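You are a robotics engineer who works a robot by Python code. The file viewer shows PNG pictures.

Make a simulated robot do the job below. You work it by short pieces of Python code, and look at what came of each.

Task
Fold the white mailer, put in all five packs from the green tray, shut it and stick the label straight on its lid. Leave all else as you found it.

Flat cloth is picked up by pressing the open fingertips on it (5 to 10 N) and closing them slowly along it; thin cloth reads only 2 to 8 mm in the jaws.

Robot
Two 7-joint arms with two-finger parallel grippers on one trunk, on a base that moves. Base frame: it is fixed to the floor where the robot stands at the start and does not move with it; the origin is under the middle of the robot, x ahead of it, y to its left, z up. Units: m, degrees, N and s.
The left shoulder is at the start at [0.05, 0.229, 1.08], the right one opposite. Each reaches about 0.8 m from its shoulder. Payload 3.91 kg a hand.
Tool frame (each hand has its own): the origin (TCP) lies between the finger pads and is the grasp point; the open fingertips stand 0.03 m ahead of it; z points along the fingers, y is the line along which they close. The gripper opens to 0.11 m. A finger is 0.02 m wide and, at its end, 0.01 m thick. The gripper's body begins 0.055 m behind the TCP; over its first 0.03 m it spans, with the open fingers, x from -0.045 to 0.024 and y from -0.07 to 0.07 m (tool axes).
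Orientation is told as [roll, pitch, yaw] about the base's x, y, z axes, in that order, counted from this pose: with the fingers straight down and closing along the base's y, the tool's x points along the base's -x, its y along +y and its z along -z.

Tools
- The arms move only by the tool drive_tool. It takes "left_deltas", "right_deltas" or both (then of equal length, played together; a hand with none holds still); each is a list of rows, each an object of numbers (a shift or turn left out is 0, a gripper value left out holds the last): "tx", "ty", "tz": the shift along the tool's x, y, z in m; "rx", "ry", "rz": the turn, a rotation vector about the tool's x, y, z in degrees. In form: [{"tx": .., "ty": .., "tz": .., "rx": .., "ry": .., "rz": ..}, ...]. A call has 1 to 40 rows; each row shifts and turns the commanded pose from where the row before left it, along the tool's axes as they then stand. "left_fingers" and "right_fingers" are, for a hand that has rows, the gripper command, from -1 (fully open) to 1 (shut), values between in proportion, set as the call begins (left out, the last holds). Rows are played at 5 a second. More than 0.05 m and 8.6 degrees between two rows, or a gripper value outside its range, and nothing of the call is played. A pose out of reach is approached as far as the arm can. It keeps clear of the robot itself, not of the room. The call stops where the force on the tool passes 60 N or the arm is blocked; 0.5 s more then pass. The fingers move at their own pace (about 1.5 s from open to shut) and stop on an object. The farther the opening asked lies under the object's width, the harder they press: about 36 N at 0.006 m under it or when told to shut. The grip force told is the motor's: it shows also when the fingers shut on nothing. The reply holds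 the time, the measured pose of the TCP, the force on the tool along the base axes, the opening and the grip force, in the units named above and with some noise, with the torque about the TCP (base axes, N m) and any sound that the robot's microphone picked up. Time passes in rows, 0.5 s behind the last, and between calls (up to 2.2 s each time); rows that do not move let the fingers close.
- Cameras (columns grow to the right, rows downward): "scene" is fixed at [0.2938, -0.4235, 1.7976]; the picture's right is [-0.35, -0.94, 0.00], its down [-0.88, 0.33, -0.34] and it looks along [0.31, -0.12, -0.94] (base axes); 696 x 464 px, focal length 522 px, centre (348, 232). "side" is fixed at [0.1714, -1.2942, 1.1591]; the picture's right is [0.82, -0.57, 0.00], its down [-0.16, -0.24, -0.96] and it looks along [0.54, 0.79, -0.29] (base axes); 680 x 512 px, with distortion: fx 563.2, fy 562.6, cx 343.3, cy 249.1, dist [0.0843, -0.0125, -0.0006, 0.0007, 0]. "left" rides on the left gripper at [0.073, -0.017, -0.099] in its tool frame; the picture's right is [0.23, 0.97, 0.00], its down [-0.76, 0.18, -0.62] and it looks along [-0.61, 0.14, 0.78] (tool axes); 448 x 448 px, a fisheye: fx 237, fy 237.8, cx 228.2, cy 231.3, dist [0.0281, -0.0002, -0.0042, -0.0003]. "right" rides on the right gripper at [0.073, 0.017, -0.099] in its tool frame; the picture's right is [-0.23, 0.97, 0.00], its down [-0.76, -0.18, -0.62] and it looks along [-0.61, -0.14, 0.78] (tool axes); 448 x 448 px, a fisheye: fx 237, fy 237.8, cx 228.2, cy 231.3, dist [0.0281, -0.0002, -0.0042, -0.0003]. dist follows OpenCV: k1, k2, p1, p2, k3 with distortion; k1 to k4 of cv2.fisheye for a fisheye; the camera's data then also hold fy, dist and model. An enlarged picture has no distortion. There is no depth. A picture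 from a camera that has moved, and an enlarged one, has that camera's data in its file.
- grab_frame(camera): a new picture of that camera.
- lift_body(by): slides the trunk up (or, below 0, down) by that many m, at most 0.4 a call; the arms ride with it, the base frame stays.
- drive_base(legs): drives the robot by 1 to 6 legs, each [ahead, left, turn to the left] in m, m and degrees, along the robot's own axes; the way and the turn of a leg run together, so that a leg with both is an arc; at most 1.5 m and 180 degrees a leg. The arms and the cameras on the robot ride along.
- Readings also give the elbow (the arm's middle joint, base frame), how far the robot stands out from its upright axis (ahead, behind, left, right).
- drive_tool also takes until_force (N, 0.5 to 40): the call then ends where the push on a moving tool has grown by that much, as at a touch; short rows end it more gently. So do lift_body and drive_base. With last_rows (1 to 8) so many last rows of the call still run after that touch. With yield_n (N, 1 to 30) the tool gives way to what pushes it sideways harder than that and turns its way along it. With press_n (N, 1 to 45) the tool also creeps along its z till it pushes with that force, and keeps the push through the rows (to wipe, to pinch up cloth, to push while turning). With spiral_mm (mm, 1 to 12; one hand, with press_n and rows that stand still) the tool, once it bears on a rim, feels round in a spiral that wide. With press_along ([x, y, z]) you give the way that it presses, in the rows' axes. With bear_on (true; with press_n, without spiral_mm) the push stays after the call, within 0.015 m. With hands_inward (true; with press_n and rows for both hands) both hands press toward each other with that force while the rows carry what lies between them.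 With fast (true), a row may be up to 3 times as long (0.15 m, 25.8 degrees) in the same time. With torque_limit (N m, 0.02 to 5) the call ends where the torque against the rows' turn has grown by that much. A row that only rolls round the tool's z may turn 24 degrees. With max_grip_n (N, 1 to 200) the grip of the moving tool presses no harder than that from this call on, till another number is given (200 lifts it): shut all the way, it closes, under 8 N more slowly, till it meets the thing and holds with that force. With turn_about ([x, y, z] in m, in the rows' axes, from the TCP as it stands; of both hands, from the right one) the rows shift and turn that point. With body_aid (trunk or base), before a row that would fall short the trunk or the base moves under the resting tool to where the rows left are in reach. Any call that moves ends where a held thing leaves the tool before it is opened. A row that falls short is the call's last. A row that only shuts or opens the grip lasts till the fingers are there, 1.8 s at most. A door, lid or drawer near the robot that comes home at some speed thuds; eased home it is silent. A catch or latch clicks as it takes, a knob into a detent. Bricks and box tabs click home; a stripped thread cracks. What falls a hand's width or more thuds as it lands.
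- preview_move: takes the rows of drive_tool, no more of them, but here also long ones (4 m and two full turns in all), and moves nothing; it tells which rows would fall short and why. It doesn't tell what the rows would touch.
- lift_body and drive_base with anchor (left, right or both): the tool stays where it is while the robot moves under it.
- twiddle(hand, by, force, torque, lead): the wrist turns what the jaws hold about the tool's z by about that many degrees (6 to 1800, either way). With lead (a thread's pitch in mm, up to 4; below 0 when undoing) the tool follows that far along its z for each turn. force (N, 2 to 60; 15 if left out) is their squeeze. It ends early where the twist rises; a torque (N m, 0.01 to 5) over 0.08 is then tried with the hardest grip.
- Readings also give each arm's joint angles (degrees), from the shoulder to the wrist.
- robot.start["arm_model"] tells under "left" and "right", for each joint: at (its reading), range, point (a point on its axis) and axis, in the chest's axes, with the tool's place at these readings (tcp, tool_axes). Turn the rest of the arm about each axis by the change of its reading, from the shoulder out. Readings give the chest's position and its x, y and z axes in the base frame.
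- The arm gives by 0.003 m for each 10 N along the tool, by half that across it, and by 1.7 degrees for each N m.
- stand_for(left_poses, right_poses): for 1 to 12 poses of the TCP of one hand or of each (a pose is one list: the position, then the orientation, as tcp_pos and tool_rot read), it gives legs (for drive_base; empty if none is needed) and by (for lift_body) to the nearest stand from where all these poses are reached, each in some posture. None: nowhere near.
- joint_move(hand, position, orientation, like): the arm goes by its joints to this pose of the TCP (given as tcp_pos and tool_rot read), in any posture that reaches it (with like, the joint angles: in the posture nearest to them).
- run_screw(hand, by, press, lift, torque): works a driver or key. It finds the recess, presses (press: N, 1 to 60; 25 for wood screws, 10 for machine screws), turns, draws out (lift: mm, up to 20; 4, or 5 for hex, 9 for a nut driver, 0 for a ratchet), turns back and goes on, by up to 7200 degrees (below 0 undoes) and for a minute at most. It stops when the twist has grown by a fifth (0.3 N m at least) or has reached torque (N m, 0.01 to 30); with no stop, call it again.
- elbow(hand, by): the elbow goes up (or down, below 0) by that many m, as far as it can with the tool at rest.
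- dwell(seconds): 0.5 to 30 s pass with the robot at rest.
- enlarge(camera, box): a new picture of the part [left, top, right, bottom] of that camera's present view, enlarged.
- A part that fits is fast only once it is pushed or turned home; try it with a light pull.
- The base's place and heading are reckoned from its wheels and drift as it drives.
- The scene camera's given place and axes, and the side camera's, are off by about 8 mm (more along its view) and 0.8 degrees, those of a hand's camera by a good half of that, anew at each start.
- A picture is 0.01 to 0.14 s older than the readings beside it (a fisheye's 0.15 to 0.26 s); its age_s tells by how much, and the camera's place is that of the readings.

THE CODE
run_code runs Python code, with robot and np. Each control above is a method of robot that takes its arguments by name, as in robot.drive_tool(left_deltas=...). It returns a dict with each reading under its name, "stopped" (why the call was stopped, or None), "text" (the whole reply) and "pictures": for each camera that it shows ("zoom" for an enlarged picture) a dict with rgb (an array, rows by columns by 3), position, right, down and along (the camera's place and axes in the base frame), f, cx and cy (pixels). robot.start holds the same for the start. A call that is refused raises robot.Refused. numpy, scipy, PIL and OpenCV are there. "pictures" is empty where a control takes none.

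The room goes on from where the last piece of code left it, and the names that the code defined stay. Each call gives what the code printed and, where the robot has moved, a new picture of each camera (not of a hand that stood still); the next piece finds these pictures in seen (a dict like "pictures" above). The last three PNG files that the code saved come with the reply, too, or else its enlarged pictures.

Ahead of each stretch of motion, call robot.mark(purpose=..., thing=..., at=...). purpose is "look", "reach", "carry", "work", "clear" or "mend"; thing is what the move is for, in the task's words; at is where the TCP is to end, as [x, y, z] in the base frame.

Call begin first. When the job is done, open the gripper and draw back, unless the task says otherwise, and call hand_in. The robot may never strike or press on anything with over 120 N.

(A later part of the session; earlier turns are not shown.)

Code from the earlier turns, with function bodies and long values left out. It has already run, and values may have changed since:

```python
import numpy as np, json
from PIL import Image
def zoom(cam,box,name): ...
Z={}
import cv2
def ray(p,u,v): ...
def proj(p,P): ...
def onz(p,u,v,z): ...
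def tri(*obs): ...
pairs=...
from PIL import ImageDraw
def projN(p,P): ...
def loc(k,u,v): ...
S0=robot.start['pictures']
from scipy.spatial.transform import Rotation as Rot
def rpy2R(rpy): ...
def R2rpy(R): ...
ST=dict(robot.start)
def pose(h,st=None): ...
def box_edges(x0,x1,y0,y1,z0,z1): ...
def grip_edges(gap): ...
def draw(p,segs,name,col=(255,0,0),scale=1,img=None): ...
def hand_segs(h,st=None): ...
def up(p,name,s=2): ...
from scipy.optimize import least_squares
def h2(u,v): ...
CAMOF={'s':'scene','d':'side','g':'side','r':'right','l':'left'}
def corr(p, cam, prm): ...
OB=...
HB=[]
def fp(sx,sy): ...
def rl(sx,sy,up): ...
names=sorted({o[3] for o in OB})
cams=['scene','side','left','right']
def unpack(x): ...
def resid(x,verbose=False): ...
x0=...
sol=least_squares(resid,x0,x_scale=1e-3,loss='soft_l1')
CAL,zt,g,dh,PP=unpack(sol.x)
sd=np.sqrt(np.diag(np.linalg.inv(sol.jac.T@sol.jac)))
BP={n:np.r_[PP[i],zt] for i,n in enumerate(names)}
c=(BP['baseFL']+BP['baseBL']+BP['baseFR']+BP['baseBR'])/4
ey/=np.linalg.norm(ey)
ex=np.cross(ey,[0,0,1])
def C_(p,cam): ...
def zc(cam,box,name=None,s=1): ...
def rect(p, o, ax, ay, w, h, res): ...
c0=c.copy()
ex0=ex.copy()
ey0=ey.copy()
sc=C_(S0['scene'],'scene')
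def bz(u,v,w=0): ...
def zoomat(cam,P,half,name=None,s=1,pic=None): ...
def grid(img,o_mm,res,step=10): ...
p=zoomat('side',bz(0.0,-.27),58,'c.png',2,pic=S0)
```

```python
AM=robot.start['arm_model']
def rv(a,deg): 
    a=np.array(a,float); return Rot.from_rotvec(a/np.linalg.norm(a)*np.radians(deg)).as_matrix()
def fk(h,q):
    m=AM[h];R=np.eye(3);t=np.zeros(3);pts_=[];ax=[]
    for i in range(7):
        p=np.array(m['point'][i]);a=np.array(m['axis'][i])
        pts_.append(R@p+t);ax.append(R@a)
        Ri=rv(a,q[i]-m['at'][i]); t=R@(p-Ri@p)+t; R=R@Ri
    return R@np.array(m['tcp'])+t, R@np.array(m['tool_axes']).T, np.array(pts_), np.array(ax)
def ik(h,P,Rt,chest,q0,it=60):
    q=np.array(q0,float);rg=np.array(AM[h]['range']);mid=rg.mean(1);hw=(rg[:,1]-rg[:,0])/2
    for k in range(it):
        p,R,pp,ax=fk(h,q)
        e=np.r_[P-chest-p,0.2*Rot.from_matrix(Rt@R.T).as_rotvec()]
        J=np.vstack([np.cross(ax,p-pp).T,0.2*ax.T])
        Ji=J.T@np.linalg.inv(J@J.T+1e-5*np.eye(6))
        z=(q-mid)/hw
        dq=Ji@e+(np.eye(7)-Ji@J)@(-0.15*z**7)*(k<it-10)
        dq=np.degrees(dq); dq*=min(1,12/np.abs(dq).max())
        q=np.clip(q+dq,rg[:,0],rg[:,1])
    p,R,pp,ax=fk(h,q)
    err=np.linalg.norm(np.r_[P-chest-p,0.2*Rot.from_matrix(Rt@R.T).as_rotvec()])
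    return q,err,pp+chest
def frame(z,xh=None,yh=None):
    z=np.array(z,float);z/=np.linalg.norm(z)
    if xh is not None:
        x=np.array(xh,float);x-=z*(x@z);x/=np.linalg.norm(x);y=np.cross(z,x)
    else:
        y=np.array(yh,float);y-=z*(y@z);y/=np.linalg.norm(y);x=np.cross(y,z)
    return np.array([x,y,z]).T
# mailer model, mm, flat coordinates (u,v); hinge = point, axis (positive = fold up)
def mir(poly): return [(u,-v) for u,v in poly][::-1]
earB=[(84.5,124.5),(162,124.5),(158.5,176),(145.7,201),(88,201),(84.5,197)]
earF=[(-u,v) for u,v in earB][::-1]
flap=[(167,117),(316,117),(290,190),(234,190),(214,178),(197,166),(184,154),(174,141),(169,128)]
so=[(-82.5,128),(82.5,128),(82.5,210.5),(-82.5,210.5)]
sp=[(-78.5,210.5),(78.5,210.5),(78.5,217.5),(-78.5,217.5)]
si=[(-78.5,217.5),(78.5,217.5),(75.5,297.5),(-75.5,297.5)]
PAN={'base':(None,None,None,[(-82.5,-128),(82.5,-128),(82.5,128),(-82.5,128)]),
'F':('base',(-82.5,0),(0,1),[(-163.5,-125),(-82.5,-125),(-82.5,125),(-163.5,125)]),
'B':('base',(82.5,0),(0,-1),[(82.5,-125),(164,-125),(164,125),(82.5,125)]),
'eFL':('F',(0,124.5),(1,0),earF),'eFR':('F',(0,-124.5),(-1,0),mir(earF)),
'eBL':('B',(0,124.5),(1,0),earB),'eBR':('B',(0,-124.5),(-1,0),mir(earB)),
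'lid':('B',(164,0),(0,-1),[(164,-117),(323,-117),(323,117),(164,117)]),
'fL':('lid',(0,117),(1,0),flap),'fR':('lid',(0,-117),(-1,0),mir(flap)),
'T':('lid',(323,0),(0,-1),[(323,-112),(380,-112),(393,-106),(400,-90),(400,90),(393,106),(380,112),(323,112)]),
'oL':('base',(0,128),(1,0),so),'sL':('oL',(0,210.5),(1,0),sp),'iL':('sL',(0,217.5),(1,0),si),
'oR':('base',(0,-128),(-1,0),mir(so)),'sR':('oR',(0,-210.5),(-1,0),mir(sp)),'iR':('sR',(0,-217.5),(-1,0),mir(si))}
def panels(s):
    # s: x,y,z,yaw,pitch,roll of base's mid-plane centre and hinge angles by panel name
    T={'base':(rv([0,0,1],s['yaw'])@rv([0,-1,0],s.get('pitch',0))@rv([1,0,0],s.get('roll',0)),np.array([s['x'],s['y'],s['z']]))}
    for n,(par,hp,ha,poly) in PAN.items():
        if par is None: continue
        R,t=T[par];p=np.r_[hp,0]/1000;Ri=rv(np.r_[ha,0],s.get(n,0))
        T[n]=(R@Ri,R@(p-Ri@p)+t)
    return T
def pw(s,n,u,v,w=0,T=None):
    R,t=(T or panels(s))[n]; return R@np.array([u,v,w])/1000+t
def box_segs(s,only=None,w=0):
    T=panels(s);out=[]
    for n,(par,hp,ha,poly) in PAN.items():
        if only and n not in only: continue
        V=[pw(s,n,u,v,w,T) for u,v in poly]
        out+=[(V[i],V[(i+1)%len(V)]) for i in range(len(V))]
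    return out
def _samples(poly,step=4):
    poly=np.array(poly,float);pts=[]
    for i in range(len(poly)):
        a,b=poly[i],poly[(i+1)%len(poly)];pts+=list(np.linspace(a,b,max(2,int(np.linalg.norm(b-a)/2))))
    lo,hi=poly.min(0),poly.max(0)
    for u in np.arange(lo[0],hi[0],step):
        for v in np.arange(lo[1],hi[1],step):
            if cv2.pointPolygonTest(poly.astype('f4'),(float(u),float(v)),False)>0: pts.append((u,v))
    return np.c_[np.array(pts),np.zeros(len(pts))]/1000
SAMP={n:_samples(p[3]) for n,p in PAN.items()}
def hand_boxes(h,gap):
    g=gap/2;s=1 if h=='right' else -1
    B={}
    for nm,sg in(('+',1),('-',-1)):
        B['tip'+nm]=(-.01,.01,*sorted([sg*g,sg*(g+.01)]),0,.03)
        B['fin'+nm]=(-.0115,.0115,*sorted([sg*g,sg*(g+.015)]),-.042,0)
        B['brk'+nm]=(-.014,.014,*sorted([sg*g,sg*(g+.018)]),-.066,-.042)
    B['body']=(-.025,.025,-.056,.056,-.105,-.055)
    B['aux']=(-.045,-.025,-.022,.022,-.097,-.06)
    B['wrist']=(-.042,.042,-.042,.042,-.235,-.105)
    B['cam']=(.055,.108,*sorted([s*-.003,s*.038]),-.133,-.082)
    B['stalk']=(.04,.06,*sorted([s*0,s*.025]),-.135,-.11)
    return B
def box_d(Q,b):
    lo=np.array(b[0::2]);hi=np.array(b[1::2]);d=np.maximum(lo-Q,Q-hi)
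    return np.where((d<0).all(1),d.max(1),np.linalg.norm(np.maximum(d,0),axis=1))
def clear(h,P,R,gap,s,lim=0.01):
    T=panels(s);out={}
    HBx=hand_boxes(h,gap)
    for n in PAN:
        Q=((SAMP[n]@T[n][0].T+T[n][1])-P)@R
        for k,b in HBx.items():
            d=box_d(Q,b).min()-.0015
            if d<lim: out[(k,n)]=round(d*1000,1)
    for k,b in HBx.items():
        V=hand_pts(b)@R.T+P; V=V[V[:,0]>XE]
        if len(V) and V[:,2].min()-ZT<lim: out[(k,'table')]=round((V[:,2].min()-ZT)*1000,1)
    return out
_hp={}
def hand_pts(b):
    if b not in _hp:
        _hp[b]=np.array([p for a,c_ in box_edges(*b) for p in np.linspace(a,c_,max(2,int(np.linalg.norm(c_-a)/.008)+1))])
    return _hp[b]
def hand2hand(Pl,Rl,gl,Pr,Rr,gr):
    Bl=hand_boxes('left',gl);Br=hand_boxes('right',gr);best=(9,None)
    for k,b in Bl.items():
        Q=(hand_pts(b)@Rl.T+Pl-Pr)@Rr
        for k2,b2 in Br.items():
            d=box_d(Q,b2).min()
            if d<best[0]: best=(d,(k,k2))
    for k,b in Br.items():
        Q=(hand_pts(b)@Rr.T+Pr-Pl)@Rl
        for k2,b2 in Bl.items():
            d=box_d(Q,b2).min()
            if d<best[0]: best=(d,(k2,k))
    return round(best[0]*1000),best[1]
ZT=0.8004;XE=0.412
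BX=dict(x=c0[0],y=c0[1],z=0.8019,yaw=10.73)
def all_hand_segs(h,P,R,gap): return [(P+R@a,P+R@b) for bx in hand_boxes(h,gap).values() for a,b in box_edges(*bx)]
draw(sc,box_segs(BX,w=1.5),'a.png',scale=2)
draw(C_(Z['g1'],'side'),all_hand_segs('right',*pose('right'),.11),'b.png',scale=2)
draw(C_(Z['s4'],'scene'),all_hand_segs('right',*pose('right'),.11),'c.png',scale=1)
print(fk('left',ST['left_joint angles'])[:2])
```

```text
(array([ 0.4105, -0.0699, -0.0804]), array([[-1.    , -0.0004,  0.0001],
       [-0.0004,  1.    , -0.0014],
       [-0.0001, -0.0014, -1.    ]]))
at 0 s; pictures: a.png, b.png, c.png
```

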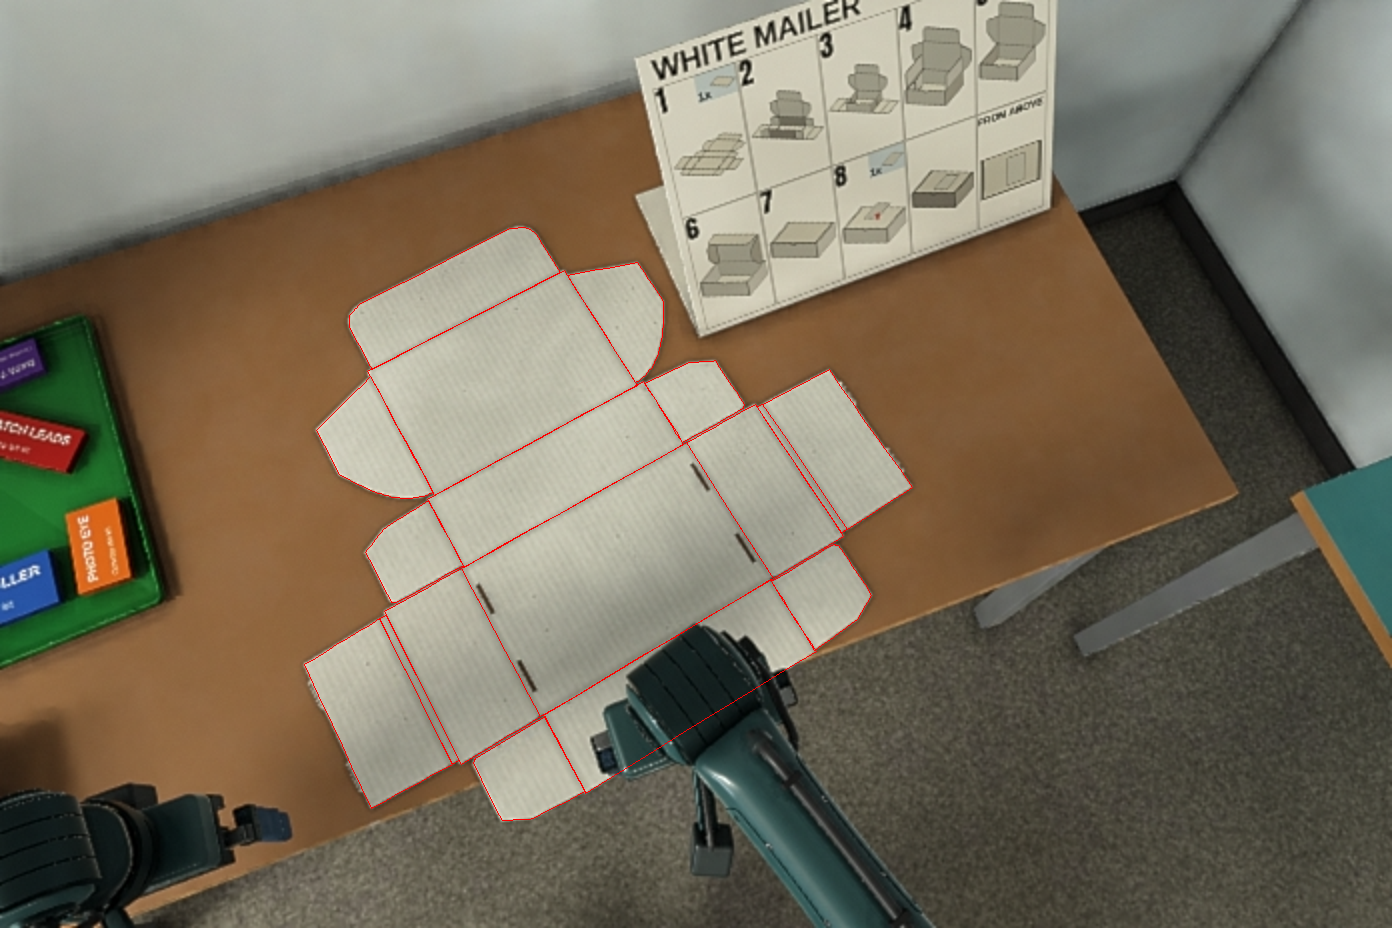

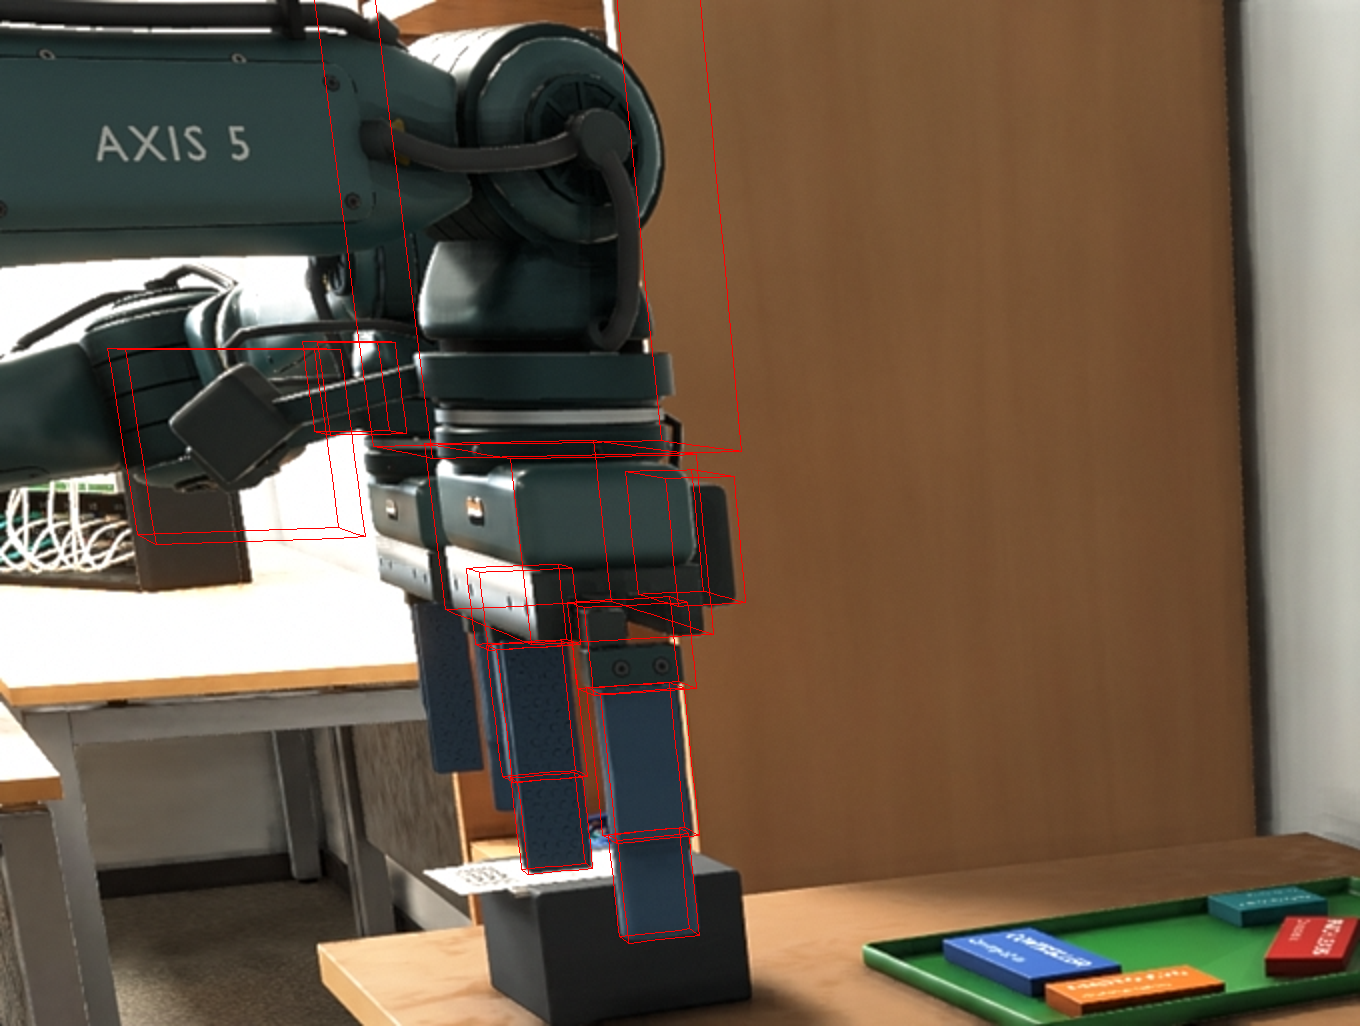

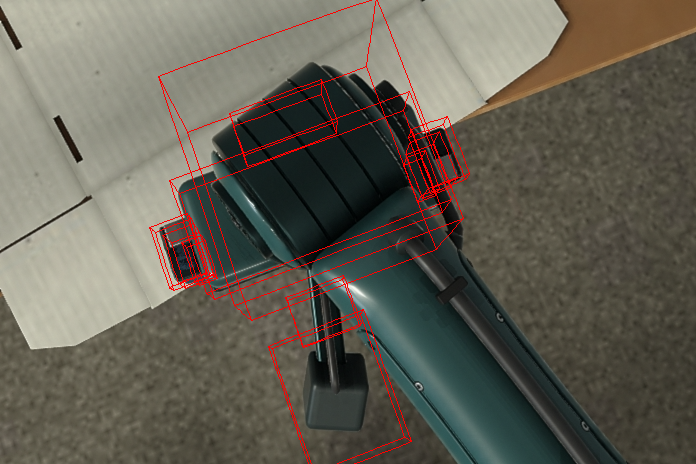

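```python
def hand_boxes(h,gap):
    g=gap/2;s=1 if h=='right' else -1
    B={}
    for nm,sg in(('+',1),('-',-1)):
        B['tip'+nm]=(-.01,.01,*sorted([sg*g,sg*(g+.01)]),0,.03)
        B['fin'+nm]=(-.0115,.0115,*sorted([sg*g,sg*(g+.015)]),-.042,0)
        B['brk'+nm]=(-.014,.014,*sorted([sg*g,sg*(g+.018)]),-.066,-.042)
    B['body']=(-.025,.025,-.056,.056,-.105,-.055)
    B['aux']=(-.045,-.025,-.022,.022,-.097,-.06)
    B['wrist']=(-.038,.038,-.038,.038,-.235,-.105)
    B['cam']=(.064,.099,*sorted([s*.004,s*.034]),-.128,-.092)
    B['stalk']=(.038,.066,*sorted([s*.004,s*.022]),-.135,-.11)
    return B
def D(az,el):
    # pointing direction: azimuth from +x, degrees below the horizontal
    a,e=np.radians([az,el]);return np.array([np.cos(a)*np.cos(e),np.sin(a)*np.cos(e),-np.sin(e)])
xc,yc=0.46,-0.38
def test(h,seq,xb,zb=1.08,q=None):
    q=q if q is not None else ST[h+'_joint angles'];ch=np.array([xb,yc,zb])
    for n,P,R in seq:
        q,e,pp=ik(h,np.array(P),R,ch,q,100)
        print(f'{n:12s} err {e*1000:5.1f}',np.round(q).astype(int),'elbow',np.round(pp[3],2),'wrist',np.round(pp[5],2))
Rh=frame(D(90,55),xh=[0,-1,0])
Rh2=frame(D(90,55),xh=[0,1,0])
for xb in (0.0,0.05):
  print('xb',xb)
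  for nm,R in(('cam right',Rh),('cam left',Rh2)):
    print(nm)
    test('right',[('press',[.53,-.51,.83],rv([0,0,1],10.7)@R),('drag',[.425,-.46,.83],R),('rock',[.41,-.46,.835],rv([0,-1,0],28)@R),('hold',[.475,-.46,.83],R)],xb)
  for sx in(-1,1):
    print('left cam',sx)
    R=frame(D(-65,0),xh=[sx,0,0])
    test('left',[('cage',[.70,-.21,.90],rv([0,-1,0],10)@R),('mid',[.66,-.21,.94],rv([0,-1,0],45)@frame(D(-80,0),xh=[sx,0,0])),('up',[.50,-.21,.96],rv([0,-1,0],90)@frame(D(-90,0),xh=[sx,0,0])),
     ('fw0',[.33,-.23,.80],frame(D(-90,0),xh=[sx,0,0])),('fw135',[.415,-.23,.84],rv([0,1,0],135)@frame(D(-90,0),xh=[sx,0,0]))],xb)
  test('left',[('plow',[.39,-.07,.81],frame(D(-80,45),xh=[0,1,0])),('top',[.46,-.22,.96],frame(D(-90,55),xh=[0,1,0])),('down',[.46,-.29,.85],frame(D(-90,90),xh=[0,1,0]))],xb)
for i in range(3):
    r=robot.grab_frame(camera='side');print(r.get('left_tcp_pos'),r.get('t'),r.keys())
```

```text
xb 0.0
cam right
press        err  85.7 [-66 147  41  77 162 -50 -95] elbow [ 0.3  -0.77  1.17] wrist [ 0.55 -0.66  1.05]
drag         err  12.5 [-66 146  42 109 137 -25 -58] elbow [ 0.3  -0.77  1.17] wrist [ 0.43 -0.57  1.  ]
rock         err  28.5 [-58 147  26 127 164  19 -99] elbow [ 0.28 -0.77  1.21] wrist [ 0.34 -0.59  0.97]
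hold         err  45.1 [-66 147  43  97 148 -31 -69] elbow [ 0.3  -0.77  1.18] wrist [ 0.48 -0.59  1.02]
cam left
press        err  85.6 [-66 147  41  77 162 -50  85] elbow [ 0.3  -0.77  1.17] wrist [ 0.55 -0.66  1.05]
drag         err  10.3 [-66 146  42 109 138 -25 122] elbow [ 0.3  -0.77  1.17] wrist [ 0.43 -0.57  0.99]
rock         err  28.5 [-58 147  26 127 164  19  81] elbow [ 0.28 -0.77  1.21] wrist [ 0.34 -0.59  0.97]
hold         err  44.8 [-66 147  43  97 148 -31 111] elbow [ 0.3  -0.77  1.18] wrist [ 0.48 -0.59  1.02]
left cam -1
cage         err 110.8 [  66   11   -4   10  -74   77 -172] elbow [ 0.34 -0.09  0.97] wrist [ 0.62 -0.04  0.89]
mid          err 208.3 [  67   12    3   15  -82   96 -172] elbow [ 0.34 -0.09  0.98] wrist [ 0.62 -0.02  0.92]
up           err 239.8 [  35    5   19   83  -88  109 -172] elbow [ 0.24 -0.12  0.84] wrist [ 0.5  -0.02  0.96]
fw0          err   1.1 [  -7   14    9  103  -75   96 -172] elbow [ 0.03 -0.08  0.78] wrist [ 0.33 -0.04  0.8 ]
fw135        err   0.0 [ 12  36 -17  93 -53  75 -41] elbow [0.12 0.03 0.84] wrist [ 0.42 -0.04  0.84]
left cam 1
cage         err 134.1 [  72   13 -108    6 -150  -76 -172] elbow [ 0.34 -0.1   0.98] wrist [ 0.62 -0.04  0.89]
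mid          err 251.8 [  74    8 -104    2 -158 -100 -172] elbow [ 0.35 -0.13  0.99] wrist [ 0.63 -0.07  0.91]
up           err 947.8 [ -66  -23  -94    2 -140 -115   36] elbow [-0.2  -0.29  0.97] wrist [-0.46 -0.4   0.85]
fw0          err 1128.6 [170 -23 -22   2 -69 -40 172] elbow [ 0.08 -0.28  1.36] wrist [ 0.14 -0.39  1.63]
fw135        err 1046.4 [170 -22  -2   2 -51 -36 172] elbow [ 0.08 -0.27  1.37] wrist [ 0.14 -0.38  1.64]
plow         err 328.8 [   4   71  -15  105  -69   67 -172] elbow [0.08 0.14 0.98] wrist [0.37 0.06 0.94]
top          err 163.7 [  54   40  -32  102  -88   99 -172] elbow [0.26 0.04 0.95] wrist [ 0.46 -0.11  1.12]
down         err 103.2 [  91   28  -99   97  -90   82 -172] elbow [ 0.33 -0.02  1.08] wrist [ 0.46 -0.29  1.04]
xb 0.05
cam right
press        err  30.4 [-66 147  39  90 158 -43 -90] elbow [ 0.35 -0.77  1.17] wrist [ 0.55 -0.62  1.01]
drag         err   0.0 [-65 143  40 120 122 -20 -42] elbow [ 0.34 -0.79  1.17] wrist [ 0.43 -0.57  0.99]
rock         err  25.0 [ -57  147   24  137  164   28 -101] elbow [ 0.33 -0.77  1.21] wrist [ 0.34 -0.58  0.97]
hold         err  12.5 [-66 146  42 109 137 -25 -58] elbow [ 0.35 -0.77  1.17] wrist [ 0.48 -0.57  1.  ]
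cam left
press        err  30.1 [-66 147  39  90 158 -43  90] elbow [ 0.35 -0.77  1.17] wrist [ 0.55 -0.62  1.01]
drag         err   0.0 [-64 144  38 120 126 -18 134] elbow [ 0.34 -0.78  1.18] wrist [ 0.43 -0.57  0.99]
rock         err  25.1 [-57 147  24 137 164  28  79] elbow [ 0.33 -0.77  1.21] wrist [ 0.34 -0.58  0.97]
hold         err  10.3 [-66 146  42 109 138 -25 122] elbow [ 0.35 -0.77  1.17] wrist [ 0.48 -0.57  0.99]
left cam -1
cage         err  41.0 [  44    8   10   51  -88   78 -172] elbow [ 0.33 -0.1   0.87] wrist [ 0.62 -0.04  0.89]
mid          err 154.2 [  50    8   14   47  -88   98 -172] elbow [ 0.35 -0.1   0.9 ] wrist [ 0.64 -0.02  0.92]
up           err 218.2 [  29    0   24   96  -87  114 -172] elbow [ 0.26 -0.14  0.82] wrist [ 0.5  -0.02  0.96]
fw0          err   3.6 [ -16   11   13  111  -75   98 -172] elbow [ 0.03 -0.09  0.78] wrist [ 0.33 -0.04  0.8 ]
fw135        err   0.0 [  1  38 -11 103 -54  73 -40] elbow [0.12 0.04 0.83] wrist [ 0.42 -0.04  0.84]
left cam 1
cage         err 169.6 [  65   33  -78   43 -164  -62 -172] elbow [0.35 0.   0.97] wrist [ 0.63 -0.03  0.88]
mid          err 250.0 [  73   26  -84   27 -164  -92 -172] elbow [ 0.37 -0.03  1.  ] wrist [ 0.66 -0.02  0.92]
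up           err 393.7 [  66   35  -52   46 -164 -115 -172] elbow [0.34 0.02 0.98] wrist [0.64 0.02 0.99]
fw0          err 256.7 [  15   60  -54   94 -164  -75 -172] elbow [0.15 0.11 0.92] wrist [ 0.38 -0.01  0.76]
fw135        err   0.0 [  85   60 -132  103 -157  -56 -101] elbow [0.26 0.11 1.05] wrist [ 0.41 -0.04  0.84]
plow         err 370.7 [  73   91 -100  114  -51   48 -172] elbow [0.11 0.16 1.07] wrist [0.37 0.06 0.94]
top          err 141.6 [  47   42  -26  114  -87  101 -172] elbow [0.28 0.05 0.93] wrist [ 0.46 -0.11  1.12]
down         err  72.8 [  94   31 -102  109  -90   80 -172] elbow [ 0.37 -0.01  1.09] wrist [ 0.46 -0.29  1.04]
None None dict_keys(['stopped', 'text', 'taken', 'pictures'])
None None dict_keys(['stopped', 'text', 'taken', 'pictures'])
None None dict_keys(['stopped', 'text', 'taken', 'pictures'])
at 0 s; pictures: none, as the robot has not moved
```

```python
def rvf(a,t):
    K=np.array([[0,-a[2],a[1]],[a[2],0,-a[0]],[-a[1],a[0],0]]);return np.eye(3)+np.sin(t)*K+(1-np.cos(t))*K@K
def sub1(a,p,q):
    p=p-a*(a@p);q=q-a*(a@q);return np.arctan2(a@np.cross(p,q),p@q)
def dec3(a1,a2,a3,R):
    # R = rot(a1,t1) rot(a2,t2) rot(a3,t3)
    d=a1@R@a3; A=a1@a3-(a1@a2)*(a2@a3); B=a1@np.cross(a2,a3); Cc=d-(a1@a2)*(a2@a3); n=np.hypot(A,B)
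    if abs(Cc)>n: return []
    out=[]
    for s in(1,-1):
        t2=np.arctan2(B,A)+s*np.arccos(Cc/n)
        t1=sub1(a1,rvf(a2,t2)@a3,R@a3)
        t3=sub1(a3,a2,(rvf(a1,t1)@rvf(a2,t2)).T@R@a2)
        out.append((t1,t2,t3))
    return out
def wrap(x): return (x+180)%360-180
def iks(h,P,Rt,chest,psis=range(0,360,6)):
    m=AM[h];pt=np.array(m['point']);ax=np.array(m['axis']);ax=ax/np.linalg.norm(ax,axis=1)[:,None];at=np.array(m['at']);rg=np.array(m['range'])
    S=pt[1];W0=pt[5];E0=pt[3];Rt0=np.array(m['tool_axes']).T
    Rall=Rt@Rt0.T;W=np.array(P)-chest-Rall@(np.array(m['tcp'])-W0)
    L=np.linalg.norm(W-S)
    ts=np.radians(np.linspace(rg[3,0],rg[3,1],143)-at[3])
    if not hasattr(iks,h): setattr(iks,h,np.array([np.linalg.norm(E0+rvf(ax[3],t)@(W0-E0)-S) for t in ts]))
    Ls=getattr(iks,h);i0=Ls.argmax()
    if L>Ls.max() or L<Ls.min(): return []
    t4=np.interp(-L,-Ls[i0:],ts[i0:]);R4=rvf(ax[3],t4);W1=E0+R4@(W0-E0)
    a=(W1-S)/np.linalg.norm(W1-S);b=(W-S)/L;cr=np.cross(a,b);Rb=rvf(cr/np.linalg.norm(cr),np.arctan2(np.linalg.norm(cr),a@b))
    up_=np.array([0,0,1.]);ph0=sub1(b,Rb@(E0-S),up_)
    out=[]
    for ps in psis:
        Rs=rvf(b,ph0+np.radians(ps)*(-1 if h=='left' else 1))@Rb   # 0 = elbow up, 90 = out, 180 = down
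        for s in dec3(ax[0],ax[1],ax[2],Rs):
            qs=np.degrees(s)+at[:3];qs=wrap(qs-rg[:3].mean(1))+rg[:3].mean(1)
            if (qs<rg[:3,0]).any() or (qs>rg[:3,1]).any(): continue
            for w in dec3(ax[4],ax[5],ax[6],(Rs@R4).T@Rall):
                qw=wrap(np.degrees(w)+at[4:])
                if (qw<rg[4:,0]).any() or (qw>rg[4:,1]).any(): continue
                out.append((ps,np.r_[qs,np.degrees(t4)+at[3],qw],chest+S+Rs@(E0-S),chest+W))
    return out
def rng(l):
    l=sorted(set(l));o=[];
    for x in l:
        if o and x-o[-1][1]<=6:o[-1][1]=x
        else:o.append([x,x])
    return o
def test(h,seq,ch):
    for n,P,R in seq:
        so_=iks(h,np.array(P),R,np.array(ch),range(0,186,6))
        txt=f'{n:8s}'
        for sg in(1,-1):
            l=[s for s in so_ if s[1][5]*sg>0]
            if l:
                b=min(l,key=lambda s:abs(s[0]-96)); txt+=f' | q6{"+" if sg>0 else "-"} {rng([s[0] for s in l])} {np.round(b[1]).astype(int).tolist()}'
            else: txt+=' | none'
        print(txt)
test('left',[('now',*pose('left'))],[0,0,1.08]);test('right',[('now',*pose('right'))],[0,0,1.08])
for xb in (0.03,):
  ch=[xb,yc,1.08]
  for nm,R in(('cam right',Rh),('cam left',Rh2)):
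    print(nm)
    test('right',[('press',[.53,-.51,.83],rv([0,0,1],10.7)@R),('drag',[.425,-.46,.83],R),('rock',[.41,-.46,.835],rv([0,-1,0],28)@R),('hold',[.475,-.46,.83],R)],ch)
  for sx in(-1,1):
    print('left cam',sx)
    R=frame(D(-65,0),xh=[sx,0,0])
    test('left',[('cage',[.70,-.21,.90],rv([0,-1,0],10)@R),('mid',[.66,-.21,.94],rv([0,-1,0],45)@frame(D(-80,0),xh=[sx,0,0])),('up',[.50,-.21,.96],rv([0,-1,0],90)@frame(D(-90,0),xh=[sx,0,0])),
     ('fw0',[.33,-.23,.80],frame(D(-90,0),xh=[sx,0,0])),('fw135',[.415,-.23,.84],rv([0,1,0],135)@frame(D(-90,0),xh=[sx,0,0]))],ch)
  for sx in (1,-1):
    print('side, cam y',sx)
    test('left',[('plow',[.39,-.07,.81],frame(D(-80,45),xh=[0,sx,0])),('top',[.46,-.22,.96],frame(D(-90,55),xh=[0,sx,0])),('down',[.46,-.29,.85],frame(D(-90,90),xh=[0,sx,0]))],ch)
```

```text
now      | q6+ [[0, 108]] [96, 1, -77, 83, -85, 104, -96] | q6- [[18, 108]] [96, 1, -77, 83, 95, -104, 84]
now      | q6+ [[54, 102]] [-33, 99, 51, 104, -78, 106, -158] | q6- [[36, 102]] [-33, 99, 51, 104, 102, -106, 22]
cam right
press    | q6+ [[42, 162]] [73, 42, -82, 84, -70, 69, 114] | q6- [[48, 162]] [73, 42, -82, 84, 110, -69, -66]
drag     | q6+ [[48, 168]] [69, 50, -83, 115, -89, 56, 150] | q6- [[48, 168]] [69, 50, -83, 115, 91, -56, -30]
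rock     | q6+ [[60, 72], [90, 180]] [63, 56, -85, 133, -132, 47, 166] | q6- [[48, 180]] [63, 56, -85, 133, 48, -47, -14]
hold     | q6+ [[48, 168]] [71, 45, -83, 104, -83, 58, 142] | q6- [[48, 168]] [71, 45, -83, 104, 97, -58, -38]
cam left
press    | q6+ [[42, 162]] [73, 42, -82, 84, -70, 69, -66] | q6- [[48, 162]] [73, 42, -82, 84, 110, -69, 114]
drag     | q6+ [[48, 168]] [69, 50, -83, 115, -89, 56, -30] | q6- [[48, 168]] [69, 50, -83, 115, 91, -56, 150]
rock     | q6+ [[60, 180]] [63, 56, -85, 133, -132, 47, -14] | q6- [[48, 72], [90, 180]] [63, 56, -85, 133, 48, -47, 166]
hold     | q6+ [[48, 168]] [71, 45, -83, 104, -83, 58, -38] | q6- [[48, 168]] [71, 45, -83, 104, 97, -58, 142]
left cam -1
cage     | q6+ [[36, 180]] [66, 31, -79, 41, 3, 59, 149] | q6- [[36, 84], [114, 180]] [71, 31, -92, 41, -164, -59, -36]
mid      | q6+ [[36, 180]] [70, 29, -79, 35, -1, 80, 120] | q6- [[36, 78], [114, 180]] [76, 29, -99, 35, -163, -81, -65]
up       | q6+ [[30, 42], [54, 180]] [59, 60, -69, 91, -12, 61, 83] | q6- [[30, 42], [54, 66], [102, 180]] [52, 58, -59, 91, 162, -62, -92]
fw0      | q6+ [[48, 114], [168, 180]] [1, 61, -39, 108, -28, 56, 155] | q6- [[48, 54], [90, 180]] [1, 61, -39, 108, 152, -56, -25]
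fw135    | q6+ [[48, 180]] [29, 60, -57, 99, -19, 57, -65] | q6- [[48, 60], [96, 180]] [29, 60, -57, 99, 161, -57, 115]
left cam 1
cage     | q6+ [[36, 180]] [66, 31, -79, 41, 3, 59, -31] | q6- [[36, 84], [114, 180]] [71, 31, -92, 41, -164, -59, 144]
mid      | q6+ [[36, 180]] [70, 29, -79, 35, -1, 80, -60] | q6- [[36, 78], [114, 180]] [76, 29, -99, 35, -163, -81, 115]
up       | q6+ [[30, 42], [54, 180]] [59, 60, -69, 91, -12, 61, -97] | q6- [[30, 42], [54, 66], [102, 180]] [52, 58, -59, 91, 162, -62, 88]
fw0      | q6+ [[48, 180]] [1, 61, -39, 108, -28, 56, -25] | q6- [[48, 54], [90, 114], [168, 180]] [1, 61, -39, 108, 152, -56, 155]
fw135    | q6+ [[48, 180]] [29, 60, -57, 99, -19, 57, 115] | q6- [[48, 60], [96, 180]] [29, 60, -57, 99, 161, -57, -65]
side, cam y 1
plow     | q6+ [[6, 156]] [-12, 73, -1, 110, -68, 65, 93] | q6- [[12, 24], [54, 156]] [-12, 73, -1, 110, 112, -65, -87]
top      | q6+ [[42, 150]] [87, 59, -79, 110, -66, 71, 138] | q6- [[48, 150]] [87, 59, -79, 110, 114, -71, -42]
down     | q6+ [[30, 126]] [80, 31, -86, 104, -98, 91, 163] | q6- [[30, 126]] [80, 31, -86, 104, 82, -91, -17]
side, cam y -1
plow     | q6+ [[12, 156]] [-12, 73, -1, 110, -68, 65, -87] | q6- [[6, 24], [54, 156]] [-12, 73, -1, 110, 112, -65, 93]
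top      | q6+ [[42, 150]] [87, 59, -79, 110, -66, 71, -42] | q6- [[48, 150]] [87, 59, -79, 110, 114, -71, 138]
down     | q6+ [[30, 126]] [80, 31, -86, 104, -98, 91, -17] | q6- [[30, 126]] [80, 31, -86, 104, 82, -91, 163]
at 0 s; pictures: none, as the robot has not moved
```

```python
LOG=[]
def upd(r,show=True):
    for k,v in r.items():
        if k not in('pictures','text'): ST[k]=v
    LOG.append({k:v for k,v in r.items() if k!='pictures'})
    if show:
        print('t',r.get('t'),'stopped:',r['stopped'])
        for h in('left','right'):
            if h+'_tcp_pos' in r: print(' ',h,r[h+'_tcp_pos'],r[h+'_tool_rot'],'F',r[h+'_contact_force'],'M',r[h+'_moment'],'gap',r[h+'_finger_gap'],r[h+'_grip_force'],'q',r.get(h+'_joint angles'))
        known=('t:','left_','right_','trunk','robot x','stands','chest','at ')
        for l in r['text'].split('\n'):
            if l and not l.startswith(known): print('  >',l)
    return r
robot.mark(purpose='reach',thing='white mailer',at=[0.40,-0.82,1.02])
r=upd(robot.drive_base(legs=[[0.03,-0.38,0]]))
print(r['text'])
```

```text
t 4.0 stopped: None
  left [0.4435, -0.4609, 0.9995] [0.0, 0.0, 0.1] F [0.1, -0.8, -0.7] M [0.0, 0.0, 0.03] gap 0.1099 0.1 q [98.7, 2.0, -80.2, 83.8, -82.3, 100.8, -96.7]
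  right [0.4019, -0.8348, 1.02] [-0.1, 0.0, 0.2] F [0.6, 0.1, 0.0] M [-0.01, 0.02, 0.03] gap 0.1101 0.1 q [-4.1, 109.6, 13.0, 104.5, 111.2, -93.1, 18.1]
t: 4.0
left_tcp_pos: [0.4435, -0.4609, 0.9995]
left_tool_rot: [0.0, 0.0, 0.1]
left_contact_force: [0.1, -0.8, -0.7]
left_moment: [0.0, 0.0, 0.03]
left_finger_gap: 0.1099
left_grip_force: 0.1
left_joint angles: [98.7, 2.0, -80.2, 83.8, -82.3, 100.8, -96.7]
left_elbow: [0.3889, -0.1698, 1.1295]
right_tcp_pos: [0.4019, -0.8348, 1.02]
right_tool_rot: [-0.1, 0.0, 0.2]
right_contact_force: [0.6, 0.1, 0.0]
right_moment: [-0.01, 0.02, 0.03]
right_finger_gap: 0.1101
right_grip_force: 0.1
right_joint angles: [-4.1, 109.6, 13.0, 104.5, 111.2, -93.1, 18.1]
right_elbow: [0.112, -0.9135, 1.1861]
trunk travel left (down, up): [-0.3, 0.203]
robot x, y, heading: [0.035, -0.391, 0.3]
stands out: [0.456, 0.295, 0.295, 0.586]
chest position: [0.0335, -0.3926, 1.0805]
chest axes: [[1.0, 0.0042, -0.0001], [-0.0042, 1.0, -0.0003], [0.0001, 0.0003, 1.0]]
at 4 s; pictures: scene, right, left, side
```

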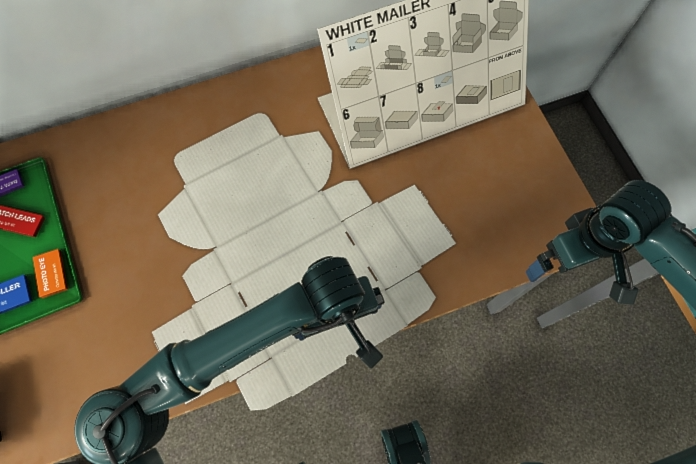

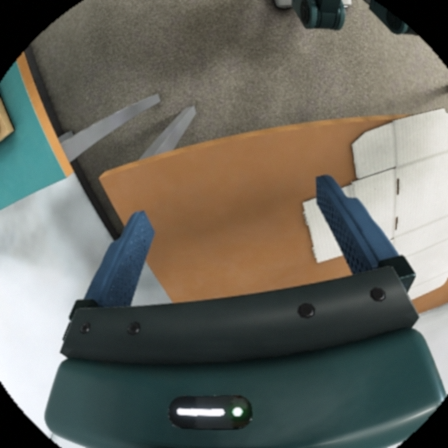

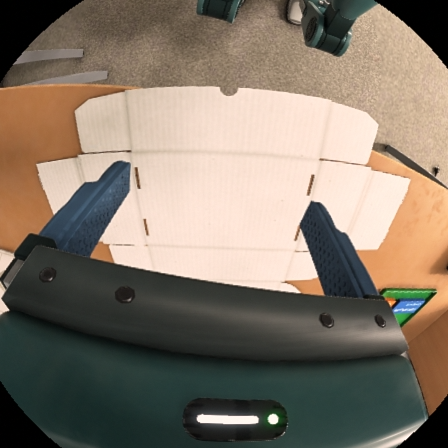

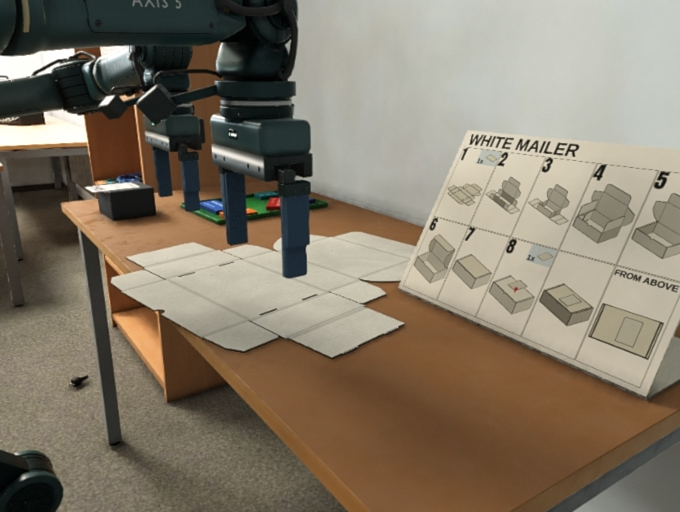

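```python
ST1=dict(ST)
Z['la']=robot.enlarge(camera='left',box=[20,70,230,280])['pictures']['zoom']
Z['lb']=robot.enlarge(camera='left',box=[215,70,425,280])['pictures']['zoom']
Z['ga']=robot.enlarge(camera='side',box=[130,140,330,290])['pictures']['zoom']
draw(C_(Z['la'],'left'),box_segs(BX,w=1.5),'a.png',scale=2)
draw(C_(Z['lb'],'left'),box_segs(BX,w=1.5),'b.png',scale=2)
draw(C_(Z['ga'],'side'),hand_segs('left')+hand_segs('right'),'c.png',scale=2)
```

```text
at 4 s; pictures: a.png, b.png, c.png
```

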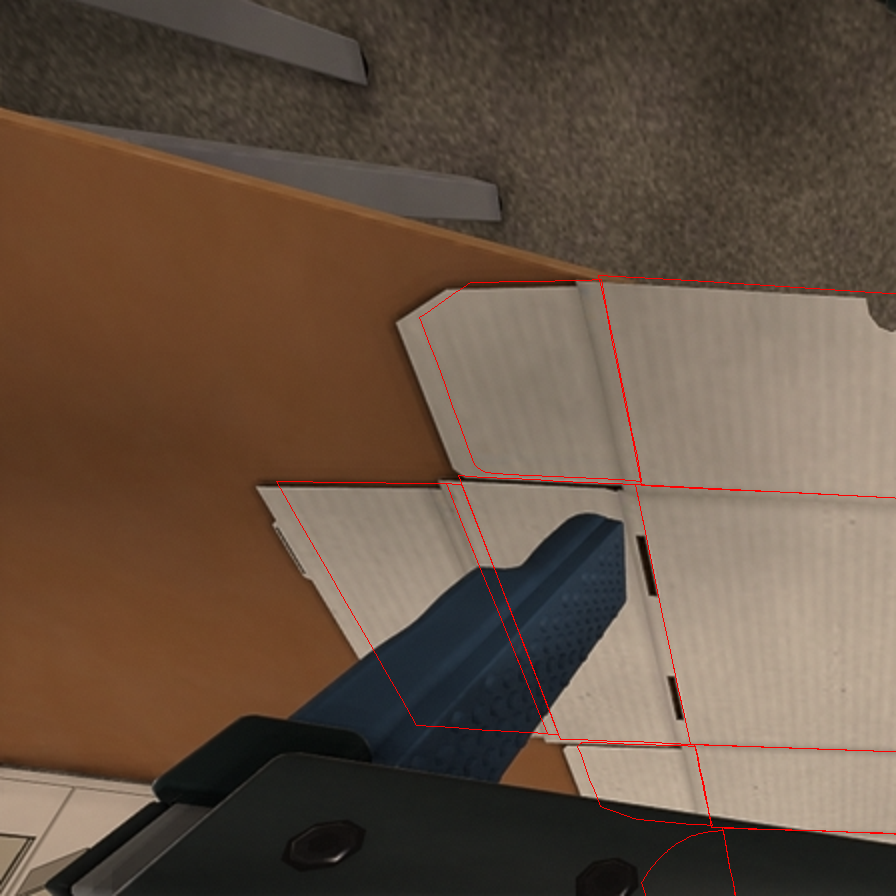

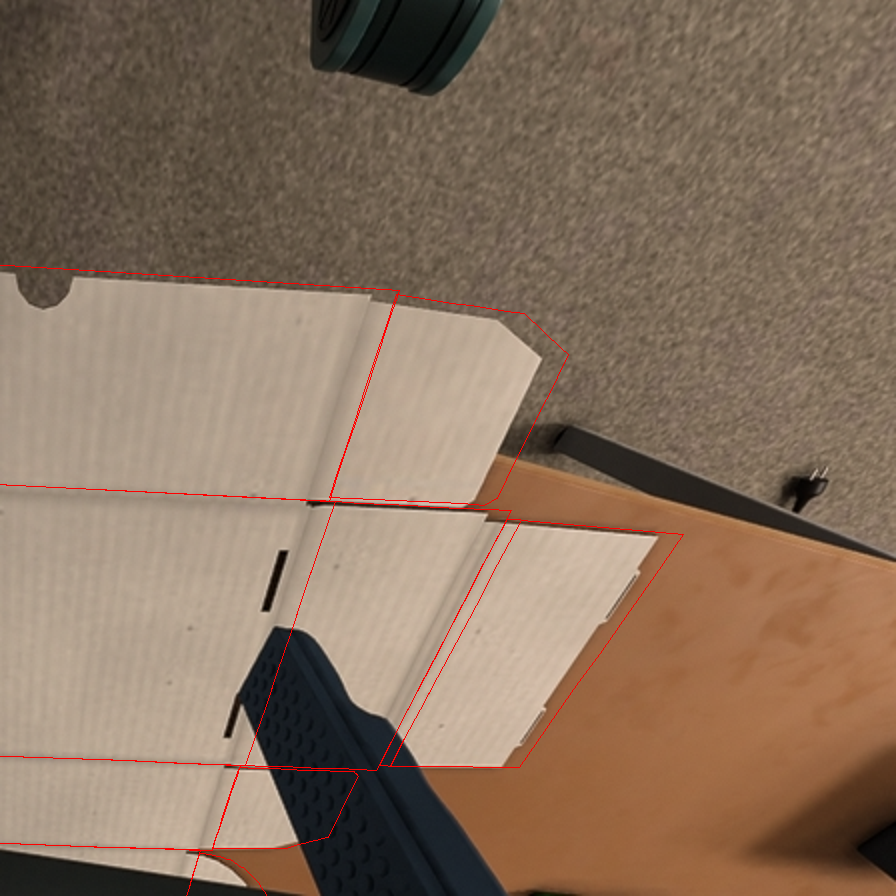

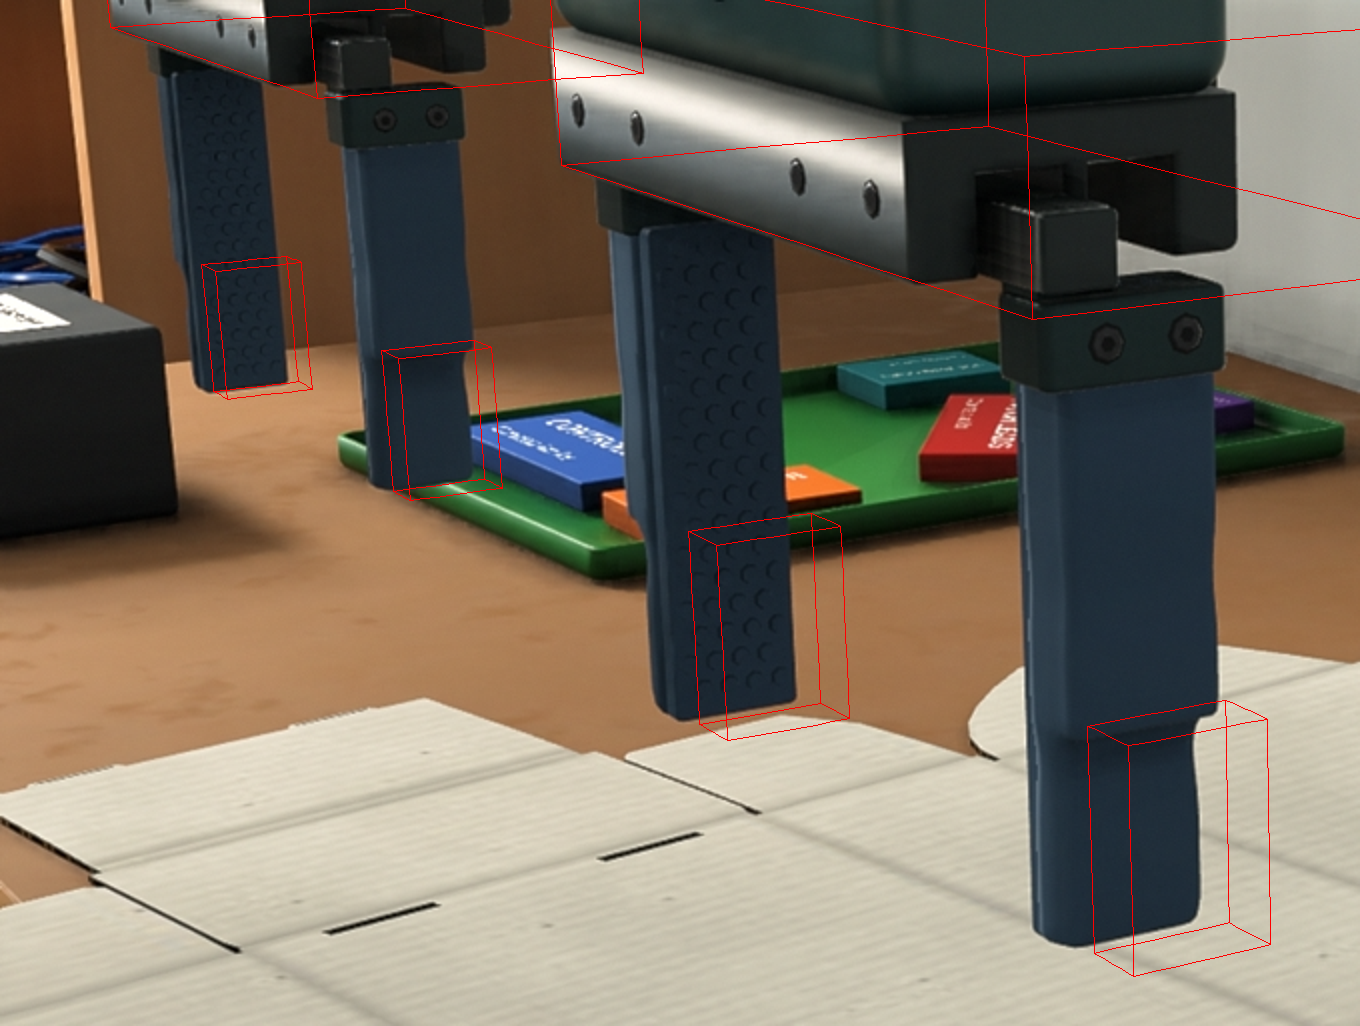

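```python
OFF=np.zeros(3)   # dx,dy,dyaw: reported = Rz(dyaw)(true-PIV)+PIV+(dx,dy)
PIV=np.array([0.5,-0.4,0])
def T_(P,off=None):
    off=OFF if off is None else off
    return rv([0,0,1],off[2])@(np.array(P)-PIV)+PIV+np.r_[off[:2],0]
def C_(p,cam,off=None):
    off=OFF if off is None else off
    q=corr(p,None,CAL[cam])
    if cam in('scene','side'):
        Rz=rv([0,0,1],off[2]);q['position']=T_(q['position'],off)
        for k in('right','down','along'): q[k]=Rz@q[k]
    return q
ob=[('la',396,323,'earFR'),('la',446,290,'earFR2'),('la',577,282,'fwR'),('la',622,487,'baseFR'),('la',256,486,'R_front_tip'),('la',438,482,'spFR'),('la',546,742,'spBR'),
('lb',372,295,'fwL'),('lb',499,321,'earFL2'),('lb',542,358,'earFL1'),('lb',307,503,'baseFL'),('lb',487,514,'spFL'),('lb',658,537,'L_front_tip'),('lb',502,767,'L_back_tip'),('lb',225,767,'baseBL')]
hb=[(678,722,'right',fp(1,1)),(798,702,'right',fp(-1,1)),(207,393,'left',fp(1,1)),(288,384,'left',fp(-1,1)),(908,286,'right',rl(1,-1,0)),(1238,249,'right',rl(-1,-1,0)),(901,121,'right',rl(1,-1,1)),(1236,90,'right',rl(-1,-1,1)),(267,85,'left',rl(1,-1,0)),(486,68,'left',rl(-1,-1,0))]
def res2(x):
    r=[]
    for k,u,v,n in ob:
        q=C_(Z[k],'left');P=T_(BP[n],x[:3])+[0,0,x[3]]
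        r+=list((proj(q,P)-h2(u,v))/q['f']*((P-q['position'])@q['along'])*1000)
    q=C_(Z['ga'],'side',x[:3])
    for u,v,h,f in hb:
        P0,R=pose(h,ST1);P=P0+R@f(g)
        r+=list((proj(q,P)-h2(u,v))/q['f']*((P-q['position'])@q['along'])*1000)
    return np.array(r)
s=least_squares(res2,np.zeros(4),x_scale=[1e-3,1e-3,.1,1e-3]);print(s.x,np.round(s.fun,1))
OFF=s.x[:3]
cc=T_(c0);BX=dict(x=cc[0],y=cc[1],z=0.8019,yaw=10.73+OFF[2]);print(BX)
p=zc('scene',[0,380,180,460],'a.png',1);pa=p
p=zc('scene',[420,230,640,340],'b.png',1);pb=p
```

```text
[ 0.0036 -0.0093  0.0769  0.    ] [ 0.7 -0.5  0.2 -0.4 -0.4 -0.7 -0.5  0.6  1.2  0.1  0.  -1.1 -1.2 -1.
 -0.  -0.2 -1.1 -1.5  0.2 -0.   0.5 -0.2  1.1 -0.   0.9  0.   0.4  0.9
 -0.2  0.3  0.2  1.1 -0.5  1.1 -1.3  0.2 -1.5  0.1  0.4  0.5 -0.3  0.5
  0.5  0.5 -0.3  0.8 -0.4  0.2 -1.4  0.4]
{'x': np.float64(0.5567107569128132), 'y': np.float64(-0.43820115098662404), 'z': 0.8019, 'yaw': np.float64(10.806876651466558)}
at 4 s; pictures: a.png, b.png
```

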